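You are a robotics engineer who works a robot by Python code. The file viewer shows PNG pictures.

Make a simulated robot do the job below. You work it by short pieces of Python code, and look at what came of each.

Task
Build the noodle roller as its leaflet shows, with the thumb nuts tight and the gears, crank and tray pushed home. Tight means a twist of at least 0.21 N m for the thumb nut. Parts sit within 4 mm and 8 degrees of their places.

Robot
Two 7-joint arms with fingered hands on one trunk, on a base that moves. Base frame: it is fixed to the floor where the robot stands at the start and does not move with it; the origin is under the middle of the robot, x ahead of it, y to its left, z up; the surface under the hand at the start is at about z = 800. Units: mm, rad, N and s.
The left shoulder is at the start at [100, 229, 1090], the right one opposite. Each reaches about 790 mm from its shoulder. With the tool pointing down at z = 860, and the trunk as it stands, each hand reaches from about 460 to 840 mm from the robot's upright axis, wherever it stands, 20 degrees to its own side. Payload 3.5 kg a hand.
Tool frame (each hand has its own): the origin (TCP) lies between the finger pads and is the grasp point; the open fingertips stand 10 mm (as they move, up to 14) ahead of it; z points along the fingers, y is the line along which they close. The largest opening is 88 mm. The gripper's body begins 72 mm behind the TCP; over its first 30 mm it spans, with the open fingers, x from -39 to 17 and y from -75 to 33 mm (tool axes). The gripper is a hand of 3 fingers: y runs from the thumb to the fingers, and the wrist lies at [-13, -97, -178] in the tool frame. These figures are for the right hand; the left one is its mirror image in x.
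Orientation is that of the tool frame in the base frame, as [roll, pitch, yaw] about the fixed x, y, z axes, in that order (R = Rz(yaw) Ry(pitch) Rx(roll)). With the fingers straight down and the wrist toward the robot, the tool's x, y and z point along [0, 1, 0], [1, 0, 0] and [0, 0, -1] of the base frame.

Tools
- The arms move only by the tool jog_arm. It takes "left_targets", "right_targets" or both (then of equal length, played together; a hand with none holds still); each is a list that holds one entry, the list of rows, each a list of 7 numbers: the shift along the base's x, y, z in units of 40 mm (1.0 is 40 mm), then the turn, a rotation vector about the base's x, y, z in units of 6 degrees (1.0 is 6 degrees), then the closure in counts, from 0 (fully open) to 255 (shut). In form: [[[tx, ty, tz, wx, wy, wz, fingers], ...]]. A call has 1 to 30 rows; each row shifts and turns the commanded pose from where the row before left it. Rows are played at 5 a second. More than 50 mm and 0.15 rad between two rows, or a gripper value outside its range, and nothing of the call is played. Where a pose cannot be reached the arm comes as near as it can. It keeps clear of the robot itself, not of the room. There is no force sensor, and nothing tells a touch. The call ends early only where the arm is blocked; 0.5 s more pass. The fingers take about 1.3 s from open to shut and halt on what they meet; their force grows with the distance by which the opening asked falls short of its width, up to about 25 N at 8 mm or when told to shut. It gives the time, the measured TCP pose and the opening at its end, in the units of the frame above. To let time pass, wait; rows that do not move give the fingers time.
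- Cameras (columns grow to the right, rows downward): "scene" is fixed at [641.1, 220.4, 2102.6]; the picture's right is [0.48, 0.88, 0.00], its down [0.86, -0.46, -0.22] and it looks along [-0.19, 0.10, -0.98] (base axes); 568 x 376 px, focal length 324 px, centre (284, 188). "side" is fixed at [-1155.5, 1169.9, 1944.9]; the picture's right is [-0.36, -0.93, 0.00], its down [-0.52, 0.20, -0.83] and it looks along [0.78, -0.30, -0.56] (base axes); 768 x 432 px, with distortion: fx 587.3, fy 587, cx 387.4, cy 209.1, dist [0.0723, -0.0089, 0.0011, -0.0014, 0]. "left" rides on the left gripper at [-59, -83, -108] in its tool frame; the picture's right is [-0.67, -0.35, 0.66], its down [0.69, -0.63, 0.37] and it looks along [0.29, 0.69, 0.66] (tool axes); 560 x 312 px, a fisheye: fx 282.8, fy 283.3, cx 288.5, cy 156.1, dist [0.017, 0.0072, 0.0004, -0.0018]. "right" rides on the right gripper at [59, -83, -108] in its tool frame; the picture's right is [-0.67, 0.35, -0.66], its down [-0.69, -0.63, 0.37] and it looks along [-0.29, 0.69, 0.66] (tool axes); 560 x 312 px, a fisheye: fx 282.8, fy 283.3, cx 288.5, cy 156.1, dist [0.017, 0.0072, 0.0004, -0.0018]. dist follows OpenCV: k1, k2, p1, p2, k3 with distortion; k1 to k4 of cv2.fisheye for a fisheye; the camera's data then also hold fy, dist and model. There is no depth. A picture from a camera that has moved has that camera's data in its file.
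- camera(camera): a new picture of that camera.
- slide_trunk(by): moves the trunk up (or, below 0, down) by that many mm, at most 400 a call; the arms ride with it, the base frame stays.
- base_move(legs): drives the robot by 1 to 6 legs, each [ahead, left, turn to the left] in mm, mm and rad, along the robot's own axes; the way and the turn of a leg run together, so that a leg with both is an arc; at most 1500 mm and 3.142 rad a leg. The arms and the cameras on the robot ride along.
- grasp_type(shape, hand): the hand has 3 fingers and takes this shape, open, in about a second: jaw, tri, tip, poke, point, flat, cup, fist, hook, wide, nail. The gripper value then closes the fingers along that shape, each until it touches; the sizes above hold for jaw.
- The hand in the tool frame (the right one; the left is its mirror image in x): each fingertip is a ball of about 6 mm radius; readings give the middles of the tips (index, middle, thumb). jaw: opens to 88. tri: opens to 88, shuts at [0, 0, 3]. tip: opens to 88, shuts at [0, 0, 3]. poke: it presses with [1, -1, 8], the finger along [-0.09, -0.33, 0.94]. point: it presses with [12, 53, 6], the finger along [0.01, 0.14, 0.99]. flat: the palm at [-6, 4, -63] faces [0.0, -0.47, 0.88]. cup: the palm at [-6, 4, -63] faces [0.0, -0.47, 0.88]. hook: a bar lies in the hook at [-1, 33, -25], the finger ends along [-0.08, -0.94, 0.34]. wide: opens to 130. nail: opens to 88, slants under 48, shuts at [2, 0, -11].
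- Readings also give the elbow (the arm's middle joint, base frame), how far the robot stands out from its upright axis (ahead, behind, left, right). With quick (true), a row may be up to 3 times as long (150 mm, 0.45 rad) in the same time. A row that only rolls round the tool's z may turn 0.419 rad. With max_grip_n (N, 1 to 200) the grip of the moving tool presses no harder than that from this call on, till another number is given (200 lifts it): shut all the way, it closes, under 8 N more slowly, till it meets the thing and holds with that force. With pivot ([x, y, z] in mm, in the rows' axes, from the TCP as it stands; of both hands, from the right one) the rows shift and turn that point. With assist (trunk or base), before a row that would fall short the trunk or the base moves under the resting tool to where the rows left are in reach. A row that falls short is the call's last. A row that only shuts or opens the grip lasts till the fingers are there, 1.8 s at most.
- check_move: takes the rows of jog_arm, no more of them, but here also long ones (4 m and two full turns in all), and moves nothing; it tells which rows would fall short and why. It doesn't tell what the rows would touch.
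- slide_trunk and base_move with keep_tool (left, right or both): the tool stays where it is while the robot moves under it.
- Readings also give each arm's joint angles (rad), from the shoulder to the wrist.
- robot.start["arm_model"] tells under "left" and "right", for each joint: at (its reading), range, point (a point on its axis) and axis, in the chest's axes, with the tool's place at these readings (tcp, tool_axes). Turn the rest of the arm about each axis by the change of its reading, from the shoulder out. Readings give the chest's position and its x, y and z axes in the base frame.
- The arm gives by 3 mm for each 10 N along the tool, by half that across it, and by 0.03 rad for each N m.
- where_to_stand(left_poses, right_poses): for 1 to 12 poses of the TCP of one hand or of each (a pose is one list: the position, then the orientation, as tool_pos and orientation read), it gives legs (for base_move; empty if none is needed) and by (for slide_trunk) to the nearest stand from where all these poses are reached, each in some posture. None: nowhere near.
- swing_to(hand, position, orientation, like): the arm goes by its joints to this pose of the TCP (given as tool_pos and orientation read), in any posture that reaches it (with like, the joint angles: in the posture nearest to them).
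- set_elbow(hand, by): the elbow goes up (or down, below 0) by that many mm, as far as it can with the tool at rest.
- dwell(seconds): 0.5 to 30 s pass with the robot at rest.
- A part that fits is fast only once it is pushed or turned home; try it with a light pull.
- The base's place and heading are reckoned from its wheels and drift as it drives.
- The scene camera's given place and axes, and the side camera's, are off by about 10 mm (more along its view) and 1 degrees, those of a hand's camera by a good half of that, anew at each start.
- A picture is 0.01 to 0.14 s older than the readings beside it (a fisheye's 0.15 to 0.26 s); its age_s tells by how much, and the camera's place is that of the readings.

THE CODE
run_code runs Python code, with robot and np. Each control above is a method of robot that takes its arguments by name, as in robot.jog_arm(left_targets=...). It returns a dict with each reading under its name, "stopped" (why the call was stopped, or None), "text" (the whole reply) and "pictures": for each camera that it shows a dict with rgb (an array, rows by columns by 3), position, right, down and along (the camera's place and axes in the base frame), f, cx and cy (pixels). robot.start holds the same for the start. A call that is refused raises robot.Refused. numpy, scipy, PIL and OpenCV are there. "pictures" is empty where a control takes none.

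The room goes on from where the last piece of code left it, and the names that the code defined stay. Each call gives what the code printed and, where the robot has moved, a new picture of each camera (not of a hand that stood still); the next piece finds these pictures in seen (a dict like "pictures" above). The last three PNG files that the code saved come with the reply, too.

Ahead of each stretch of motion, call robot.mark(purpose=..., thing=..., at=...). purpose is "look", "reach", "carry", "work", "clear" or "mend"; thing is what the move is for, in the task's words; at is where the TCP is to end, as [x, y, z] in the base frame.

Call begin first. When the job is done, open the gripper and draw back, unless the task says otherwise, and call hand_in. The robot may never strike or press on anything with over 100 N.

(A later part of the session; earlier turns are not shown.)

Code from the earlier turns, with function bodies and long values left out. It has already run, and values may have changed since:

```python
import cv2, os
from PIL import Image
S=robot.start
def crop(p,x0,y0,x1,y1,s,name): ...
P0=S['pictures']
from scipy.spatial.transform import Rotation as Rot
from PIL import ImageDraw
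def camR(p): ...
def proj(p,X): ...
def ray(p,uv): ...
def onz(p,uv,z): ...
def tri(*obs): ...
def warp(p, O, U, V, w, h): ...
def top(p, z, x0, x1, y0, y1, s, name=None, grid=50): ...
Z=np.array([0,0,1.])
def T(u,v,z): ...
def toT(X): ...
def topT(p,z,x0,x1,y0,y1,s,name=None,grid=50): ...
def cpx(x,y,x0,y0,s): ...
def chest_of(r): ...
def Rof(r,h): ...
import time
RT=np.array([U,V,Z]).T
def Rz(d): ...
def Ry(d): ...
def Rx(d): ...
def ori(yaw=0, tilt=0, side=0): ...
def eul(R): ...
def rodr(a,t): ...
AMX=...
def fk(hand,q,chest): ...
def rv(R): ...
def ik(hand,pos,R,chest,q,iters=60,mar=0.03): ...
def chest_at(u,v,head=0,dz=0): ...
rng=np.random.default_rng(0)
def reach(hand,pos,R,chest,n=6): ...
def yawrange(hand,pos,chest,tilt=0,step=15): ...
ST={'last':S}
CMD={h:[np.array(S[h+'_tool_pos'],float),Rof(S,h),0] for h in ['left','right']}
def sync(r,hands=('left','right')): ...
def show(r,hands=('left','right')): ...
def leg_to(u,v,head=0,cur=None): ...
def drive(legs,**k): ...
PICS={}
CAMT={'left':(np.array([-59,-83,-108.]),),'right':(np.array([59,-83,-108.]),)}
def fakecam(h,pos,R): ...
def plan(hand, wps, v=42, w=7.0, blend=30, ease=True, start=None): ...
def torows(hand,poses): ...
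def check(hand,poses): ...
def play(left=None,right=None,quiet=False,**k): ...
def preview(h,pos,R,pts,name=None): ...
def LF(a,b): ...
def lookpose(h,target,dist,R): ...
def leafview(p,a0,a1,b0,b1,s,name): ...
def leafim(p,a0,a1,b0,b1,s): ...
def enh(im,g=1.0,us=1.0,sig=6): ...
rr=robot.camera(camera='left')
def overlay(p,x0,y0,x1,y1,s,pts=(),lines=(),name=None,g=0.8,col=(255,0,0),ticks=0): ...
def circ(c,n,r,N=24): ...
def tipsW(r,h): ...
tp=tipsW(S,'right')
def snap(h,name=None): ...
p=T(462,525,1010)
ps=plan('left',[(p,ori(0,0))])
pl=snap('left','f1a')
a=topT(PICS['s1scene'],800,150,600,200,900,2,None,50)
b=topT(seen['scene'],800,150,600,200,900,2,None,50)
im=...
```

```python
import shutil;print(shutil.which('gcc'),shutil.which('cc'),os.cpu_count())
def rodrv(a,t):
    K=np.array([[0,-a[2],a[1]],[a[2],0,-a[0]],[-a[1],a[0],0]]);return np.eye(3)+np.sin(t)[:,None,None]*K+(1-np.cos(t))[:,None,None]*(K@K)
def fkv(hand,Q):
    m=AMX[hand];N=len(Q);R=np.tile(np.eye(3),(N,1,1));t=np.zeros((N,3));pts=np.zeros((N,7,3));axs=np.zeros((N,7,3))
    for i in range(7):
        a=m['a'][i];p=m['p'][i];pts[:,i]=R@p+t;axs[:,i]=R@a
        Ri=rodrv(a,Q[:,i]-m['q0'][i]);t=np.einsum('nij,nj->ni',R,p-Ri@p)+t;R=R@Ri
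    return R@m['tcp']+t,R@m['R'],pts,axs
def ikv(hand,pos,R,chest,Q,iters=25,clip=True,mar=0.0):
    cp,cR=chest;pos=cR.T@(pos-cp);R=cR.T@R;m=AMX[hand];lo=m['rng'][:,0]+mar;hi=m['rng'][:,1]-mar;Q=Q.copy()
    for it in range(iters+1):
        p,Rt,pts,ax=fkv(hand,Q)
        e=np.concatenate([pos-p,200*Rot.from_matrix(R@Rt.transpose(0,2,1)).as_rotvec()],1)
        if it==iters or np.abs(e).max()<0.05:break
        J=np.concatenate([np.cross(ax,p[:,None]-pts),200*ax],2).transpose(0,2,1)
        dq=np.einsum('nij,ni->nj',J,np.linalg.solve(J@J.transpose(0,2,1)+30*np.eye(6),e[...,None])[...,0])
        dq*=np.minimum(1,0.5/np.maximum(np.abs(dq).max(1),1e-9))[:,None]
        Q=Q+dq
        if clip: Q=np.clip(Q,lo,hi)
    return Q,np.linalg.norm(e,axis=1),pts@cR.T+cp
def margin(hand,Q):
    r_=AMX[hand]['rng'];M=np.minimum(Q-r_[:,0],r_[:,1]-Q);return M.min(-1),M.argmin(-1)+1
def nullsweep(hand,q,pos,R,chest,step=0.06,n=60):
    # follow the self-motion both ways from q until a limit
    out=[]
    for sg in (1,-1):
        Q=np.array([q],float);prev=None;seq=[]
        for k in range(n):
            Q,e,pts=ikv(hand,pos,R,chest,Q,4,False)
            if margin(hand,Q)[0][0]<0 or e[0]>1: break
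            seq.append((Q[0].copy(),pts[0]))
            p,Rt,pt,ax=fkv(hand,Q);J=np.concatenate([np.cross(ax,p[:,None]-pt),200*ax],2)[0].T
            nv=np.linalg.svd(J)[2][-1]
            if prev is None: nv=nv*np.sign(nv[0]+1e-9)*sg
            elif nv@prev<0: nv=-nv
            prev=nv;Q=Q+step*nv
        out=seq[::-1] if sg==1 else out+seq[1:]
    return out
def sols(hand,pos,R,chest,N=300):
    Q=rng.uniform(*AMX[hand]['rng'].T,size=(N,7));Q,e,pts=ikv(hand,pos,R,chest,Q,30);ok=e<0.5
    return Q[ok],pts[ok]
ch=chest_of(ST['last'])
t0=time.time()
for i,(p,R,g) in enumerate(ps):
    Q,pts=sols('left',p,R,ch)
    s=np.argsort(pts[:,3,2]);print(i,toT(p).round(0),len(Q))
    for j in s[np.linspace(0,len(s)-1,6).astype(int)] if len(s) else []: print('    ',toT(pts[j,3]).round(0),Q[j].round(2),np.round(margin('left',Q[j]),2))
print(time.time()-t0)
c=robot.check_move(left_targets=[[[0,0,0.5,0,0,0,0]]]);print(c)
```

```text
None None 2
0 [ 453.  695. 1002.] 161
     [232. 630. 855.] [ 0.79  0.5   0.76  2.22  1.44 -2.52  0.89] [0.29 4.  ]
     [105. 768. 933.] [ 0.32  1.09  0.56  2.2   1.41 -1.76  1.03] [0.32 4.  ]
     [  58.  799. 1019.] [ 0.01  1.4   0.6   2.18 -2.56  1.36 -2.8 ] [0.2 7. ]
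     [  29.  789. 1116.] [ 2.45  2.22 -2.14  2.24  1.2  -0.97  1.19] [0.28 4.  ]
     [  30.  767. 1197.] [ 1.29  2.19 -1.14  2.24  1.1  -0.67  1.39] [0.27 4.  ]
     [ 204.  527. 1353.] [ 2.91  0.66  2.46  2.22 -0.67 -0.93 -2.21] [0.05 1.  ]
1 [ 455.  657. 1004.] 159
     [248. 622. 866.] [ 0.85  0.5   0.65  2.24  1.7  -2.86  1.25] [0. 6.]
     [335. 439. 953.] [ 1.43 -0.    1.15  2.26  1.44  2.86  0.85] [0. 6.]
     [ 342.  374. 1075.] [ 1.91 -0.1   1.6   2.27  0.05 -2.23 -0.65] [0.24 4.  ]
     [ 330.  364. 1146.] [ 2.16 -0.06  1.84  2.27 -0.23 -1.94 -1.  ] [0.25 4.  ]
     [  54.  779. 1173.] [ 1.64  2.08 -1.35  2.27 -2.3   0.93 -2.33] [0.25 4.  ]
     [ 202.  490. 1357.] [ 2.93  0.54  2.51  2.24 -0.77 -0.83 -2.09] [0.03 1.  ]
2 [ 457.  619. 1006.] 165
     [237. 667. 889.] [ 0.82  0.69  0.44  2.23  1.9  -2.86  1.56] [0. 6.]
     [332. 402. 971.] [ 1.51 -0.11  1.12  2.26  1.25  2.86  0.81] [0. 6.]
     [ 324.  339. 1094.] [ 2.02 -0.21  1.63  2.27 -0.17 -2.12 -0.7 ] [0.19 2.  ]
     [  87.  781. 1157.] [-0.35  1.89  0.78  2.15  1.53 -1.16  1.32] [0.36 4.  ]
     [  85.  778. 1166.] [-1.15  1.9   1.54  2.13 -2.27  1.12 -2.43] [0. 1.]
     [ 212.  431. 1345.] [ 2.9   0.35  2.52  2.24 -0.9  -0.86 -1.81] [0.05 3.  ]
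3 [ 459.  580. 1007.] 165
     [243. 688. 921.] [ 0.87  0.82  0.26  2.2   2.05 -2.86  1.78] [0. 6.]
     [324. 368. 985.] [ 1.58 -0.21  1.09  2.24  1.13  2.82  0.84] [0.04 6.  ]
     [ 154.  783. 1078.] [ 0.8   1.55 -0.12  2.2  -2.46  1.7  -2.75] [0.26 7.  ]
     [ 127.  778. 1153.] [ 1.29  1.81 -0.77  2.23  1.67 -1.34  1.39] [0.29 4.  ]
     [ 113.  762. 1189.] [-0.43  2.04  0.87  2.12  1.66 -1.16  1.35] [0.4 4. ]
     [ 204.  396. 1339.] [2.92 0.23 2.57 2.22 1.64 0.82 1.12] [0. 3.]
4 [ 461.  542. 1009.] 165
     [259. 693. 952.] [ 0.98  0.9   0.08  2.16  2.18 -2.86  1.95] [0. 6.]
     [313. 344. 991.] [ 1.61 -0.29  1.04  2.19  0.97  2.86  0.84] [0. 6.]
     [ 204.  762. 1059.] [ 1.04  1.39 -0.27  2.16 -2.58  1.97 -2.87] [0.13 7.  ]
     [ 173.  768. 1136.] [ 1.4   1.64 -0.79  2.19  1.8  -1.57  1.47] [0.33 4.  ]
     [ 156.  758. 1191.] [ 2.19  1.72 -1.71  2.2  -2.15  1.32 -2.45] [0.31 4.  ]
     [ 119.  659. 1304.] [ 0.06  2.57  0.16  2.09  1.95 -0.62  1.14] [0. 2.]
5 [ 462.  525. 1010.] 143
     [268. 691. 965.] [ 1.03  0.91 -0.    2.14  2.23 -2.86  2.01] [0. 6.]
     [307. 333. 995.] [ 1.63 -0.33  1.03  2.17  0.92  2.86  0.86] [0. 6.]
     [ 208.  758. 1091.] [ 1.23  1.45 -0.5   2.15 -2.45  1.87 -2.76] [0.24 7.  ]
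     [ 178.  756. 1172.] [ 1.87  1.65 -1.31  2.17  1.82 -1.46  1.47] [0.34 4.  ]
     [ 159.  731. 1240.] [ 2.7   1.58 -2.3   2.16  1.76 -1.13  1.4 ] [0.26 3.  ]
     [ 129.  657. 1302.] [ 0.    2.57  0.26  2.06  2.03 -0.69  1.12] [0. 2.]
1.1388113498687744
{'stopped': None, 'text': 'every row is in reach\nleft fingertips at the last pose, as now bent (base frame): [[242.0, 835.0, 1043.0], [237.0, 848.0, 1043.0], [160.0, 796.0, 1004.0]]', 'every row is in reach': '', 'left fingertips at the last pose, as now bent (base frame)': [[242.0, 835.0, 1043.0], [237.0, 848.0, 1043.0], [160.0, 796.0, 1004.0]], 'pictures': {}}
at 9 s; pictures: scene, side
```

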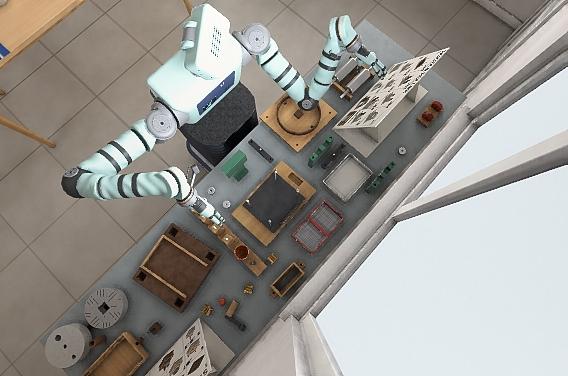

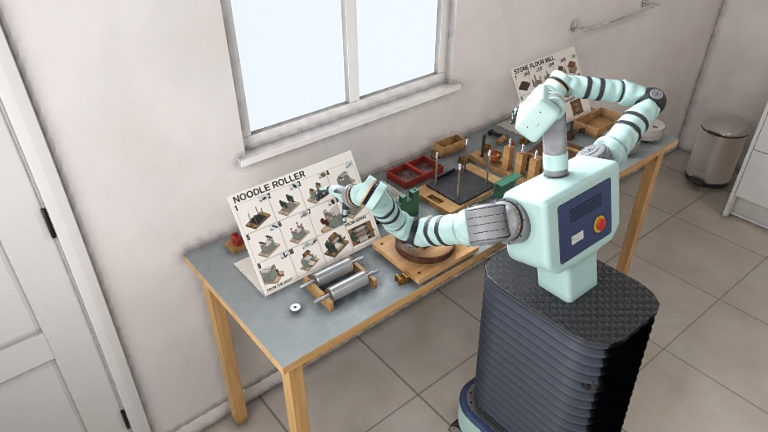

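```python
np.set_printoptions(suppress=True,linewidth=170)
def track(hand,q,poses,chest,start=None,sub=2):
    out=[];Q=np.array([q],float)
    p0,R0=fk(hand,q,chest)[:2]
    for P,R,g in poses:
        for s in range(1,sub+1):
            f=s/sub
            Q,e,pts=ikv(hand,p0*(1-f)+P*f,Rot.from_rotvec(f*rv(R@R0.T)).as_matrix()@R0,chest,Q,6,False)
        p0,R0=P,R
        out.append((Q[0].copy(),pts[0],e[0]))
    return out
def rep(hand,tr,every=1):
    for i,(q,pts,e) in enumerate(tr):
        if i%every==0 or i==len(tr)-1: print(i,'elb',toT(pts[3]).round(0),'q',q.round(2),'mar',np.round(margin(hand,q),2),'e',round(e,1))
RA=ori(10,25);pA=lookpose('left',LF(0.25,0.43),235,RA);pB=lookpose('left',LF(0.72,0.45),225,RA)
st=[np.array([-98.7,834.1,1093.1]),Rot.from_euler('xyz',[-3.14,0,1.889]).as_matrix(),0]
tr=track('left',[2.595,0.852,1.37,1.89,0.48,2.248,0.089],plan('left',[(pA,RA)],start=st),ch);rep('left',tr,3)
tr=track('left',[1.8,0.72,1.8,1.55,1.82,2.13,0.81],plan('left',[(pB,RA)],start=[pA,RA,0]),ch);rep('left',tr,3)
tr=track('left',[1.96,0.09,1.76,2.24,1.76,2.18,0.77],ps,ch);rep('left',tr,1)
q=ST['last']['left_joint angles']
print('sweep now')
for qq,pts in nullsweep('left',q,CMD['left'][0],CMD['left'][1],ch,0.15): print(toT(pts[3]).round(0),qq.round(2))
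```

```text
0 elb [ 248.  602. 1297.] q [2.54 0.85 1.42 1.88 0.56 2.26 0.11] mar [0.43 1.  ] e 0.0
3 elb [ 297.  611. 1232.] q [2.25 0.82 1.64 1.82 0.96 2.33 0.26] mar [0.53 6.  ] e 0.0
6 elb [ 334.  615. 1137.] q [1.9  0.75 1.76 1.67 1.52 2.31 0.58] mar [0.55 6.  ] e 0.0
8 elb [ 338.  616. 1106.] q [1.8  0.72 1.8  1.55 1.83 2.12 0.82] mar [0.74 6.  ] e 0.0
0 elb [ 346.  595. 1107.] q [1.82 0.65 1.8  1.65 1.81 2.15 0.79] mar [0.71 6.  ] e 0.0
3 elb [ 364.  481. 1110.] q [1.93 0.28 1.78 2.07 1.75 2.2  0.73] mar [0.44 4.  ] e 0.0
5 elb [ 357.  422. 1103.] q [1.96 0.09 1.77 2.23 1.78 2.16 0.79] mar [0.28 4.  ] e 0.0
0 elb [ 351.  402. 1102.] q [1.98 0.02 1.74 2.25 1.72 2.15 0.82] mar [0.26 4.  ] e 0.0
1 elb [ 338.  368. 1104.] q [ 2.01 -0.09  1.7   2.27  1.62  2.11  0.9 ] mar [0.24 4.  ] e 0.0
2 elb [ 322.  337. 1103.] q [ 2.05 -0.2   1.66  2.27  1.52  2.08  0.99] mar [0.2 2. ] e 0.0
3 elb [ 304.  310. 1102.] q [ 2.08 -0.31  1.64  2.25  1.42  2.06  1.09] mar [0.09 2.  ] e 0.0
4 elb [ 286.  287. 1100.] q [ 2.11 -0.4   1.62  2.2   1.32  2.06  1.18] mar [0. 2.] e 0.0
5 elb [ 278.  279. 1099.] q [ 2.13 -0.43  1.61  2.18  1.27  2.06  1.23] mar [-0.03  2.  ] e 0.0
sweep now
[ 188.  553. 1357.] [2.96 0.76 2.46 2.2  2.05 0.87 0.35]
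[ 205.  535. 1351.] [2.9  0.69 2.44 2.21 2.   0.95 0.41]
[ 222.  516. 1343.] [2.84 0.62 2.4  2.21 1.96 1.04 0.46]
[ 239.  498. 1332.] [2.78 0.55 2.37 2.21 1.93 1.14 0.51]
[ 256.  481. 1319.] [2.71 0.48 2.33 2.22 1.9  1.24 0.55]
[ 272.  466. 1303.] [2.64 0.41 2.28 2.22 1.87 1.33 0.59]
[ 287.  452. 1284.] [2.57 0.35 2.23 2.22 1.85 1.43 0.62]
[ 301.  440. 1264.] [2.5  0.3  2.18 2.22 1.83 1.53 0.65]
[ 314.  430. 1241.] [2.42 0.24 2.12 2.23 1.82 1.63 0.68]
[ 325.  422. 1218.] [2.35 0.2  2.06 2.23 1.8  1.72 0.71]
[ 334.  416. 1193.] [2.26 0.15 1.99 2.23 1.79 1.82 0.74]
[ 342.  413. 1167.] [2.18 0.12 1.92 2.23 1.78 1.91 0.76]
[ 349.  412. 1141.] [2.1  0.09 1.85 2.24 1.77 2.01 0.78]
[ 353.  413. 1115.] [2.01 0.07 1.78 2.24 1.76 2.1  0.81]
[ 356.  416. 1089.] [1.92 0.05 1.71 2.24 1.76 2.19 0.83]
[ 357.  421. 1063.] [1.83 0.04 1.63 2.24 1.75 2.28 0.86]
[ 356.  428. 1038.] [1.74 0.04 1.55 2.24 1.75 2.36 0.89]
[ 354.  437. 1013.] [1.65 0.05 1.47 2.24 1.75 2.45 0.92]
[350. 449. 988.] [1.56 0.06 1.4  2.24 1.76 2.53 0.95]
[344. 462. 965.] [1.47 0.08 1.32 2.24 1.78 2.6  0.99]
[336. 477. 943.] [1.38 0.11 1.25 2.24 1.81 2.67 1.05]
[327. 494. 924.] [1.29 0.14 1.18 2.23 1.85 2.71 1.11]
[317. 511. 907.] [1.21 0.18 1.11 2.23 1.91 2.74 1.19]
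[306. 527. 894.] [1.15 0.21 1.06 2.23 1.98 2.74 1.29]
[297. 542. 884.] [1.09 0.25 1.01 2.23 2.05 2.73 1.38]
[287. 556. 876.] [1.04 0.29 0.97 2.22 2.14 2.7  1.48]
[277. 569. 869.] [0.99 0.32 0.94 2.22 2.22 2.67 1.58]
[268. 582. 864.] [0.94 0.36 0.91 2.22 2.3  2.64 1.67]
[258. 595. 860.] [0.9  0.4  0.88 2.22 2.39 2.59 1.77]
[248. 608. 857.] [0.86 0.43 0.85 2.22 2.47 2.55 1.87]
[238. 621. 855.] [0.82 0.47 0.82 2.22 2.56 2.5  1.97]
[228. 634. 854.] [0.78 0.51 0.8  2.21 2.64 2.45 2.06]
[217. 646. 854.] [0.74 0.55 0.77 2.21 2.72 2.4  2.16]
[206. 659. 856.] [0.7  0.6  0.75 2.21 2.8  2.34 2.25]
at 9 s; pictures: none, as the robot has not moved
```

```python
def segdist(p,a,b):
    d=b-a;t=np.clip(np.einsum('...i,...i',p-a,d)/np.einsum('...i,...i',d,d),0,1);return np.linalg.norm(p-a-t[...,None]*d,axis=-1)
def camgap(hand,pts,pos,R):
    c=pos+R@CAMT[hand][0];return segdist(c,pts[...,4,:],pts[...,5,:])
q=np.array(ST['last']['left_joint angles']);p,R,pts,_=fk('left',q,ch);print('camgap now',camgap('left',pts,p,R))
q=np.array(S['right_joint angles']);p,R,pts,_=fk('right',q,ch);print('camgap right',camgap('right',pts,p,R))
def branches(hand,pos,R,chest,N=500):
    Q,pts=sols(hand,pos,R,chest,N)
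    out={}
    if not len(Q): return out
    M,J=margin(hand,Q);cg=camgap(hand,pts,pos,R)
    for q,pt,m,j,c in zip(Q,pts,M,J,cg):
        if q[1]<0.7 or q[2]>0.3: continue
        k=(int(np.sign(q[4])),int(np.sign(q[5])),int(np.sign(q[6])))
        if k not in out or m>out[k][1]: out[k]=(q,m,j,pt[3],c)
    return out
for yaw in [60,30,0,-30,-60,-90,-120,-150]:
    print('yaw',yaw)
    for k,(q,m,j,e,c) in sorted(branches('left',T(490,212,1000),ori(yaw),ch).items()): print('   ',k,q.round(2),round(m,2),j,toT(e).round(0),round(c))
```

```text
camgap now 41.36541832870104
camgap right 100.0215366756312
yaw 60
yaw 30
yaw 0
yaw -30
    (-1, 1, -1) [ 2.33  0.76 -1.74  1.73 -1.88  1.03 -2.35] 0.64 1 [ 315.  534. 1244.] 102
    (1, -1, 1) [ 1.89  0.71 -1.16  1.73  1.71 -1.57  1.44] 0.78 4 [ 355.  550. 1135.] 102
yaw -60
    (-1, 1, 1) [ 2.49  0.73 -2.07  1.63 -0.91  0.58  2.94] 0.06 7 [ 294.  520. 1277.] 102
    (1, -1, 1) [ 1.82  0.74 -1.1   1.63  1.91 -1.35  0.67] 0.88 4 [ 354.  566. 1119.] 102
yaw -90
    (-1, 1, 1) [ 2.13  0.75 -1.61  1.4  -1.06  1.09  2.19] 0.82 7 [ 339.  544. 1195.] 101
    (1, -1, -1) [ 1.88  0.71 -1.19  1.4   2.38 -1.35 -0.11] 0.49 5 [ 355.  551. 1130.] 98
yaw -120
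yaw -150
at 9 s; pictures: none, as the robot has not moved
```

```python
def branches(hand,pos,R,chest,N=500):
    Q,pts=sols(hand,pos,R,chest,N)
    out={}
    if not len(Q): return out
    M,J=margin(hand,Q);cg=camgap(hand,pts,pos,R)
    for q,pt,m,j,c in zip(Q,pts,M,J,cg):
        if q[2]>0.5 or c<60: continue
        k=(int(np.sign(q[4])),int(np.sign(q[5])),int(np.sign(q[6])))
        if k not in out or m>out[k][1]: out[k]=(q,m,j,pt[3],c)
    return out
for pos in [T(490,212,1000),T(495,412,900)]:
  for yaw in [60,30,0,-30,-60,-90,-120,-150]:
    print('yaw',yaw)
    for k,(q,m,j,e,c) in sorted(branches('left',pos,ori(yaw),ch).items()): print('   ',k,q.round(2),round(m,2),j,toT(e).round(0),round(c))
```

```text
yaw 60
    (-1, 1, -1) [ 2.36  0.29 -1.74  1.17 -2.19  2.24 -1.67] 0.61 1 [ 315.  394. 1220.] 102
    (1, -1, -1) [ 2.16  0.29 -1.42  1.17  2.59 -2.69 -2.86] 0.14 7 [ 339.  407. 1173.] 102
    (1, -1, 1) [ 2.55  0.22 -2.06  1.17  2.68 -1.92  2.82] 0.18 7 [ 282.  368. 1254.] 102
yaw 30
    (-1, 1, -1) [ 2.34  0.46 -1.67  1.48 -2.2   1.9  -1.77] 0.63 1 [ 322.  446. 1233.] 102
    (1, -1, 1) [ 2.46  0.44 -1.83  1.48  2.21 -1.72  2.5 ] 0.5 7 [ 304.  434. 1258.] 102
    (1, 1, -1) [ 1.88  0.36 -1.04  1.48  2.83  2.86 -2.61] 0.01 6 [ 362.  450. 1107.] 102
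yaw 0
    (-1, 1, -1) [ 2.26  0.64 -1.58  1.68 -2.22  1.59 -2.02] 0.64 5 [ 331.  502. 1223.] 102
    (1, -1, 1) [ 1.98  0.59 -1.22  1.68  1.8  -1.97  2.15] 0.83 4 [ 357.  508. 1150.] 102
    (1, 1, -1) [ 1.65  0.36 -0.77  1.67  2.84  2.58 -2.94] 0.02 5 [ 364.  477. 1043.] 102
    (1, 1, 1) [ 1.57  0.26 -0.64  1.66  2.45  2.83  3.  ] 0.0 7 [ 357.  457. 1012.] 102
yaw -30
    (-1, 1, -1) [ 2.26  0.77 -1.65  1.74 -1.95  1.12 -2.38] 0.62 7 [ 323.  540. 1228.] 102
    (1, -1, 1) [ 1.61  0.51 -0.76  1.72  1.64 -2.02  1.49] 0.79 4 [ 363.  521. 1045.] 102
    (1, 1, 1) [ 1.4   0.12 -0.34  1.71  2.6   2.58  2.55] 0.27 5 [337. 440. 958.] 100
yaw -60
    (-1, -1, -1) [ 2.78  0.46 -2.55  1.62 -2.57 -0.5  -0.86] 0.01 3 [ 245.  438. 1323.] 102
    (-1, 1, 1) [ 2.64  0.62 -2.31  1.62 -0.37  0.47  2.58] 0.26 3 [ 271.  485. 1305.] 102
    (1, -1, -1) [ 2.61  0.65 -2.25  1.63  2.86 -0.49 -0.2 ] 0.0 5 [ 277.  495. 1299.] 102
    (1, -1, 1) [ 1.55  0.51 -0.66  1.62  1.79 -1.82  0.79] 0.89 4 [ 360.  531. 1030.] 101
    (1, 1, 1) [ 1.36 -0.06 -0.03  1.61  2.56  2.67  1.83] 0.19 6 [319. 400. 943.] 77
yaw -90
    (-1, -1, -1) [ 2.59  0.53 -2.41  1.39 -2.6  -0.93 -1.1 ] 0.16 3 [ 286.  463. 1287.] 101
    (-1, 1, 1) [ 2.16  0.75 -1.65  1.4  -1.01  1.07  2.17] 0.81 1 [ 337.  542. 1200.] 101
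    (1, -1, -1) [ 1.77  0.65 -1.    1.4   2.28 -1.5  -0.  ] 0.58 5 [ 360.  546. 1099.] 95
    (1, -1, 1) [ 1.54  0.39 -0.5   1.38  2.07 -2.01  0.24] 0.79 5 [ 360.  499. 1017.] 81
    (1, 1, 1) [ 2.59  0.53 -2.4   1.39  0.04  0.93  1.55] 0.16 3 [ 287.  464. 1287.] 101
yaw -120
    (-1, -1, -1) [ 2.39  0.47 -2.22  1.06 -2.62 -1.48 -1.2 ] 0.24 5 [ 321.  454. 1237.] 91
    (-1, 1, 1) [ 1.99  0.57 -1.35  1.06 -1.27  1.68  1.45] 0.97 2 [ 358.  502. 1147.] 77
    (1, -1, -1) [ 1.76  0.44 -0.84  1.05  2.58 -2.   -0.37] 0.29 5 [ 366.  489. 1082.] 60
    (1, 1, 1) [ 2.51  0.34 -2.56  1.05  0.02  1.55  0.86] 0.0 3 [ 302.  415. 1253.] 92
yaw -150
    (-1, -1, -1) [ 2.24  0.26 -2.11  0.58 -2.42 -2.2  -1.19] 0.45 5 [ 335.  400. 1177.] 78
    (-1, 1, 1) [ 2.1   0.3  -1.58  0.58 -1.38  2.28  0.5 ] 0.55 4 [ 347.  416. 1152.] 67
yaw 60
    (-1, -1, 1) [ 1.06 -0.4   0.21  1.8  -0.06 -2.65  1.73] 0.0 2 [234. 342. 873.] 101
    (-1, 1, -1) [ 2.2   0.83 -1.94  1.83 -2.23  1.84 -1.3 ] 0.62 3 [ 327.  566. 1208.] 102
    (1, -1, -1) [ 1.68  0.85 -1.26  1.83  2.27 -2.69 -2.85] 0.15 7 [ 343.  607. 1083.] 102
    (1, -1, 1) [ 2.43  0.7  -2.26  1.82  2.11 -1.49  2.85] 0.15 7 [ 309.  519. 1258.] 102
    (1, 1, 1) [ 1.05 -0.35  0.16  1.8   0.8   2.79  2.57] 0.05 2 [239. 354. 869.] 101
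yaw 30
    (-1, 1, -1) [ 2.25  0.97 -2.01  2.02 -2.33  1.5  -1.49] 0.5 4 [ 307.  604. 1221.] 102
    (1, -1, 1) [ 2.25  0.97 -2.01  2.02  1.68 -1.5   2.52] 0.48 7 [ 307.  604. 1221.] 102
    (1, 1, -1) [ 1.3   0.82 -0.8   2.01  2.71  2.7  -2.68] 0.16 5 [318. 634. 991.] 102
    (1, 1, 1) [ 0.96 -0.29  0.13  1.99  1.3   2.6   2.33] 0.11 2 [232. 375. 849.] 95
yaw 0
    (-1, 1, -1) [ 2.26  1.13 -2.07  2.1  -2.34  1.08 -1.77] 0.42 4 [ 283.  645. 1221.] 102
    (1, -1, 1) [ 1.03  0.72 -0.44  2.08  1.5  -2.35  1.79] 0.44 4 [285. 638. 922.] 102
    (1, 1, 1) [ 0.94  0.44 -0.22  2.07  2.38  2.66  2.65] 0.21 6 [273. 575. 867.] 101
yaw -30
    (-1, 1, -1) [ 2.15  1.27 -1.99  2.04 -2.05  0.71 -2.41] 0.47 4 [ 265.  683. 1199.] 102
    (-1, 1, 1) [ 0.97  0.8  -0.35  2.02 -2.83  1.92  2.93] 0.03 5 [268. 664. 926.] 102
    (1, -1, 1) [ 0.9   0.45 -0.08  2.01  1.55 -2.35  1.02] 0.5 4 [265. 586. 863.] 95
    (1, 1, 1) [0.9  0.25 0.06 2.01 2.58 2.59 2.05] 0.28 6 [262. 533. 844.] 85
yaw -60
    (-1, 1, 1) [ 1.03  0.91 -0.41  1.85 -2.3   1.69  2.47] 0.53 7 [270. 682. 955.] 97
    (1, -1, -1) [ 2.02  1.29 -1.87  1.87  2.18 -0.65 -0.11] 0.64 4 [ 267.  693. 1177.] 102
    (1, -1, 1) [ 0.94  0.58 -0.1   1.84  1.86 -2.17  0.48] 0.67 4 [273. 617. 889.] 82
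    (1, 1, 1) [0.95 0.27 0.15 1.84 2.81 2.69 1.53] 0.05 5 [276. 537. 858.] 60
yaw -90
    (-1, -1, -1) [ 2.39  0.96 -2.54  1.61 -2.79 -0.88 -1.48] 0.03 3 [ 293.  601. 1245.] 102
    (-1, 1, 1) [ 1.18  0.94 -0.57  1.61 -1.96  1.76  1.84] 0.9 4 [291. 674. 988.] 79
    (1, -1, -1) [ 1.07  0.69 -0.25  1.6   2.22 -2.15 -0.  ] 0.64 5 [294. 631. 931.] 61
yaw -120
    (-1, -1, -1) [ 2.28  0.84 -2.45  1.36 -2.73 -1.38 -1.63] 0.12 3 [ 319.  575. 1219.] 100
    (-1, 1, 1) [ 1.66  1.03 -1.33  1.37 -1.35  1.69  1.17] 1.14 4 [ 319.  653. 1094.] 79
    (1, -1, -1) [ 1.39  0.9  -0.83  1.36  2.65 -2.   -0.65] 0.21 5 [ 320.  647. 1026.] 60
yaw -150
    (-1, -1, -1) [ 2.21  0.7  -2.38  1.14 -2.7  -1.81 -1.79] 0.16 5 [ 339.  539. 1196.] 99
    (-1, 1, 1) [ 1.9   0.86 -1.71  1.15 -1.3   1.99  0.45] 0.86 3 [ 343.  594. 1132.] 86
at 9 s; pictures: none, as the robot has not moved
```

```python
robot.mark(purpose='mend',thing='left elbow off the mill plate',at=list(CMD['left'][0]))
r=robot.set_elbow(hand='left',by=300);ST['last']=r;show(r,['left']);sync(r,['left'])
```

```text
t 10.7 stopped None base [-128.4, 231.6, 0.318] chest [-83.5, 246.5, 1066.0]
left T [ 450.8  711.5 1003.9] err [-0.8  1.2 -0.3] rot err [-0.06 -0.01 -0.29] w 87.9 elb [ 331.  420. 1202.] q [2.29 0.17 2.   2.24 1.78 1.8  0.71]
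at 11 s; pictures: scene, side
```

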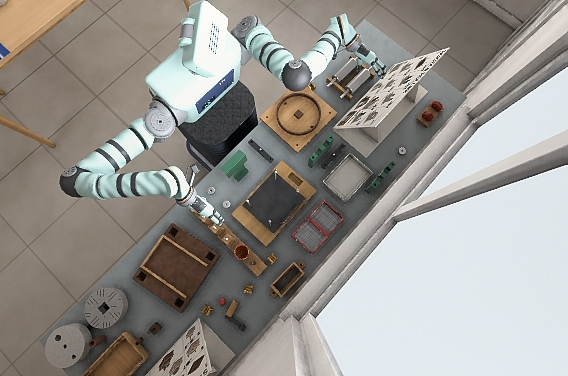

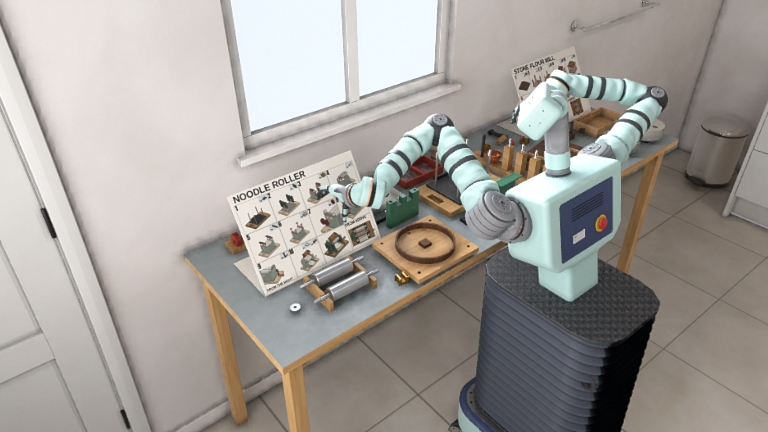

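```python
ch=chest_of(ST['last']);qn=np.array(ST['last']['left_joint angles'])
def bestA(hand,pos,R,chest,like,N=200,w=None):
    Q=np.array(like)+rng.normal(0,0.5,(N,7));Q,e,pts=ikv(hand,pos,R,chest,Q,30);ok=e<0.5;Q=Q[ok];pts=pts[ok]
    if not len(Q): return None,None
    i=np.argmin(((Q-like)**2*(1 if w is None else w)).sum(1));return Q[i],pts[i]
def jl(hand,q0,q1,chest,n=12):
    for f in np.linspace(0,1,n):
        q=q0*(1-f)+q1*f;p,R,pts,_=fk(hand,q,chest);print(round(f,2),'tcp',toT(p).round(0),'z',(RT.T@R[:,2]).round(2),'wrist',toT(pts[5]).round(0),'elb',toT(pts[3]).round(0),'cg',round(camgap(hand,pts,p,R)))
likeA=np.array([1.8,1.2,-1.4,2.0,1.6,-1.4,1.7])
q1,pts=bestA('left',T(470,450,1100),ori(0),ch,likeA);print(q1.round(2))
jl('left',qn,q1,ch)
```

```text
[ 2.15  1.39 -1.31  1.99  2.08 -1.76  1.65]
0.0 tcp [ 448.  711. 1005.] z [ 0.4   0.08 -0.91] wrist [ 288.  694. 1129.] elb [ 330.  420. 1201.] cg 86
0.09 tcp [ 362.  834. 1080.] z [ 0.2   0.48 -0.85] wrist [ 238.  725. 1197.] elb [ 331.  453. 1215.] cg 96
0.18 tcp [ 230.  907. 1178.] z [-0.14  0.72 -0.68] wrist [ 180.  729. 1262.] elb [ 327.  485. 1226.] cg 101
0.27 tcp [  79.  902. 1288.] z [-0.54  0.71 -0.45] wrist [ 126.  707. 1319.] elb [ 321.  514. 1236.] cg 102
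0.36 tcp [ -50.  811. 1390.] z [-0.86  0.45 -0.24] wrist [  85.  662. 1367.] elb [ 313.  540. 1242.] cg 102
0.45 tcp [-119.  655. 1465.] z [-0.99  0.02 -0.12] wrist [  66.  602. 1402.] elb [ 305.  565. 1246.] cg 102
0.55 tcp [-104.  474. 1497.] z [-0.89 -0.43 -0.11] wrist [  74.  536. 1423.] elb [ 295.  588. 1247.] cg 102
0.64 tcp [  -8.  319. 1479.] z [-0.61 -0.75 -0.24] wrist [ 109.  476. 1428.] elb [ 286.  611. 1246.] cg 102
0.73 tcp [ 140.  232. 1415.] z [-0.26 -0.85 -0.46] wrist [ 166.  433. 1415.] elb [ 275.  634. 1241.] cg 102
0.82 tcp [ 296.  233. 1316.] z [ 0.02 -0.7  -0.71] wrist [ 237.  414. 1386.] elb [ 264.  657. 1234.] cg 102
0.91 tcp [ 415.  315. 1204.] z [ 0.12 -0.38 -0.92] wrist [ 311.  424. 1339.] elb [ 249.  681. 1224.] cg 102
1.0 tcp [ 470.  450. 1100.] z [ 0.  0. -1.] wrist [ 373.  463. 1278.] elb [ 232.  704. 1212.] cg 102
at 11 s; pictures: none, as the robot has not moved
```

```python
robot.mark(purpose='mend',thing='left arm into an elbow-out posture',at=list(T(465,480,1290)))
r=robot.slide_trunk(by=250);ST['last']=r;show(r);sync(r);print(r['chest axes'],r['trunk travel left (down, up)'])
ch=chest_of(r)
tgt=T(465,480,1290)
q1,pts=bestA('left',tgt,ori(0),ch,np.array([1.9,1.3,-1.4,2.0,1.8,-1.6,1.7]));print(q1.round(2),toT(pts[3]))
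try:
    r=robot.swing_to(hand='left',position=list(tgt),orientation=eul(ori(0)),like=list(q1));ST['last']=r
    CMD['left']=[tgt,ori(0),0];show(r)
except robot.Refused as e: print('refused',e)
```

```text
t 14.3 stopped None base [-128.2, 231.6, 0.318] chest [-150.0, 223.7, 1324.1]
left T [ 451.1  711.6 1255. ] err [  0.3   0.1 251.1] rot err [ 0.07 -0.05  0.06] w 87.9 elb [ 277.  409. 1338.] q [ 1.65 -0.06  1.73  2.02  2.    1.88  1.15]
right T [ 394.   -60.4 1288.6] err [  0.   -2.1 249.4] rot err [-0.06  0.06  0.  ] w 87.6 elb [  83. -254. 1403.] q [ 1.2   1.6  -0.79  2.06 -2.17  1.58 -2.78]
[[0.9497, 0.3129, -0.0118], [-0.3129, 0.9498, 0.0007], [0.0114, 0.003, 0.9999]] [-400.0, 54.0]
[ 1.74  1.29 -1.4   1.85  1.81 -1.46  1.44] [ 176.54308713  706.14017855 1449.66292979]
t 20.3 stopped None base [-128.2, 231.6, 0.318] chest [-149.0, 225.2, 1327.0]
left T [ 465.9  480.3 1290.2] err [0.9 0.3 0.2] rot err [-0.   -0.03 -0.18] w 88.1 elb [ 174.  707. 1453.] q [ 1.74  1.3  -1.4   1.87  1.8  -1.45  1.45]
right T [ 394.5  -60.8 1289.5] err [ 0.5 -0.4  0.9] rot err [0. 0. 0.] w 87.6 elb [  83. -252. 1406.] q [ 1.18  1.6  -0.78  2.06 -2.18  1.58 -2.78]
at 20 s; pictures: scene, right, left, side
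```

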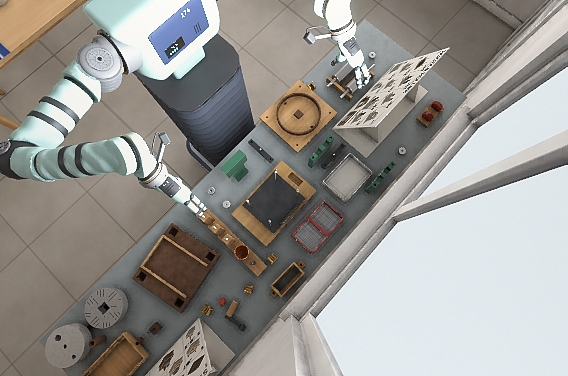

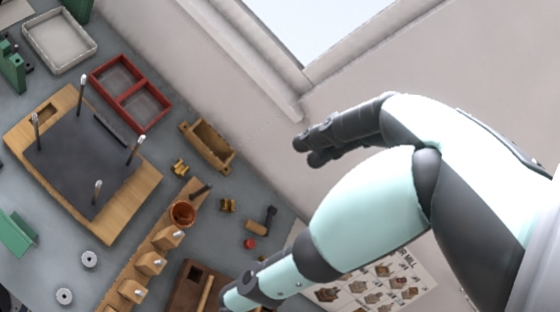

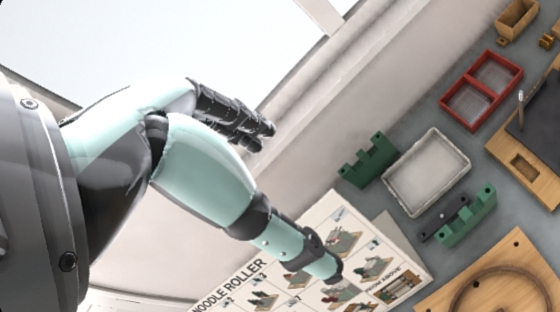

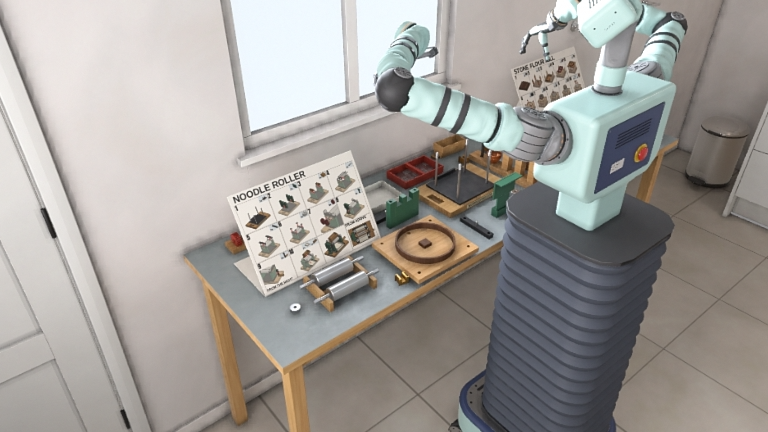

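```python
snap('left','hiL');snap('right','hiR')
ch_hi=chest_of(ST['last']);ch_lo=chest_at(-47,260.5,-0.5)
def mixch(a,b,f): return a[0]*(1-f)+b[0]*f,Rot.from_rotvec(f*rv(b[1]@a[1].T)).as_matrix()@a[1]
for h in ['left','right']:
    Q=np.array([ST['last'][h+'_joint angles']])
    for f in np.linspace(0,1,11)[1:]:
        Q,e,pts=ikv(h,CMD[h][0]-Z*250*f,CMD[h][1],mixch(ch_hi,ch_lo,f),Q,6,False)
    print(h,Q.round(2),toT(pts[0,3]).round(0),margin(h,Q))
robot.mark(purpose='reach',thing='side frame',at=list(T(495,412,900)))
r=robot.slide_trunk(by=-250);ST['last']=r;show(r);sync(r);print(r['chest axes'],r['trunk travel left (down, up)'])
snap('left','f1a');snap('right','r1')
```

```text
left [[ 1.98  1.51 -1.3   2.13  1.91 -1.61  1.61]] [ 213.  733. 1185.] (array([0.38303812]), array([4]))
right [[ 1.24  1.95 -0.57  2.27 -1.93  1.45 -2.69]] [  81. -257. 1176.] (array([0.24242757]), array([4]))
t 24.0 stopped None base [-128.3, 231.6, 0.318] chest [-83.3, 247.1, 1069.3]
left T [ 462.5  479.9 1041.7] err [  -2.5   -0.1 -248.3] rot err [-0.17 -0.15 -0.12] w 88.1 elb [ 218.  735. 1167.] q [ 1.82  1.49 -1.1   2.13  1.93 -1.71  1.64]
right T [ 393.3  -58.9 1042.1] err [  -0.8    1.5 -246.5] rot err [ 0.17 -0.    0.06] w 87.6 elb [  77. -253. 1182.] q [ 1.3   1.96 -0.63  2.28 -1.92  1.45 -2.69]
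[[0.9215, 0.3036, -0.2421], [-0.3129, 0.9498, 0.0002], [0.23, 0.0755, 0.9703]] [-150.0, 304.0]
at 24 s; pictures: scene, right, left, side
```

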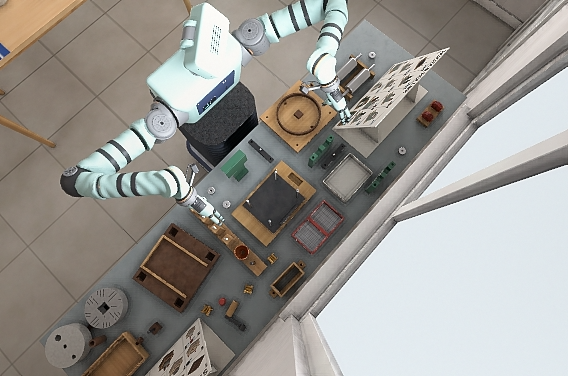

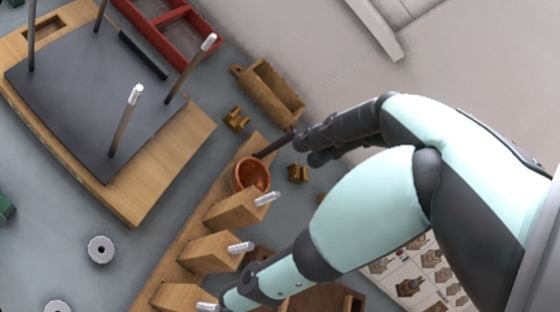

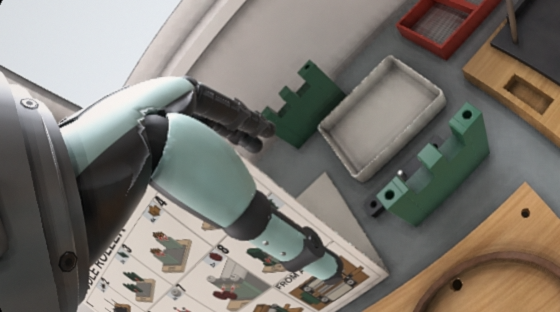

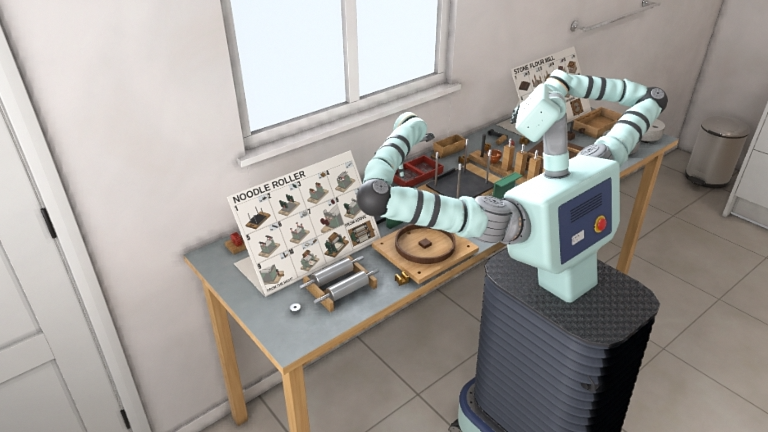

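```python
overlay(PICS['f1a'],260,0,560,312,5,name='a.png',ticks=20,g=0.7)
overlay(PICS['hiL'],300,0,560,312,5,name='b.png',ticks=20,g=0.7)
overlay(PICS['s0left'],260,0,560,312,5,name='c.png',ticks=20,g=0.7)
```

```text
at 24 s; pictures: a.png, b.png, c.png
```

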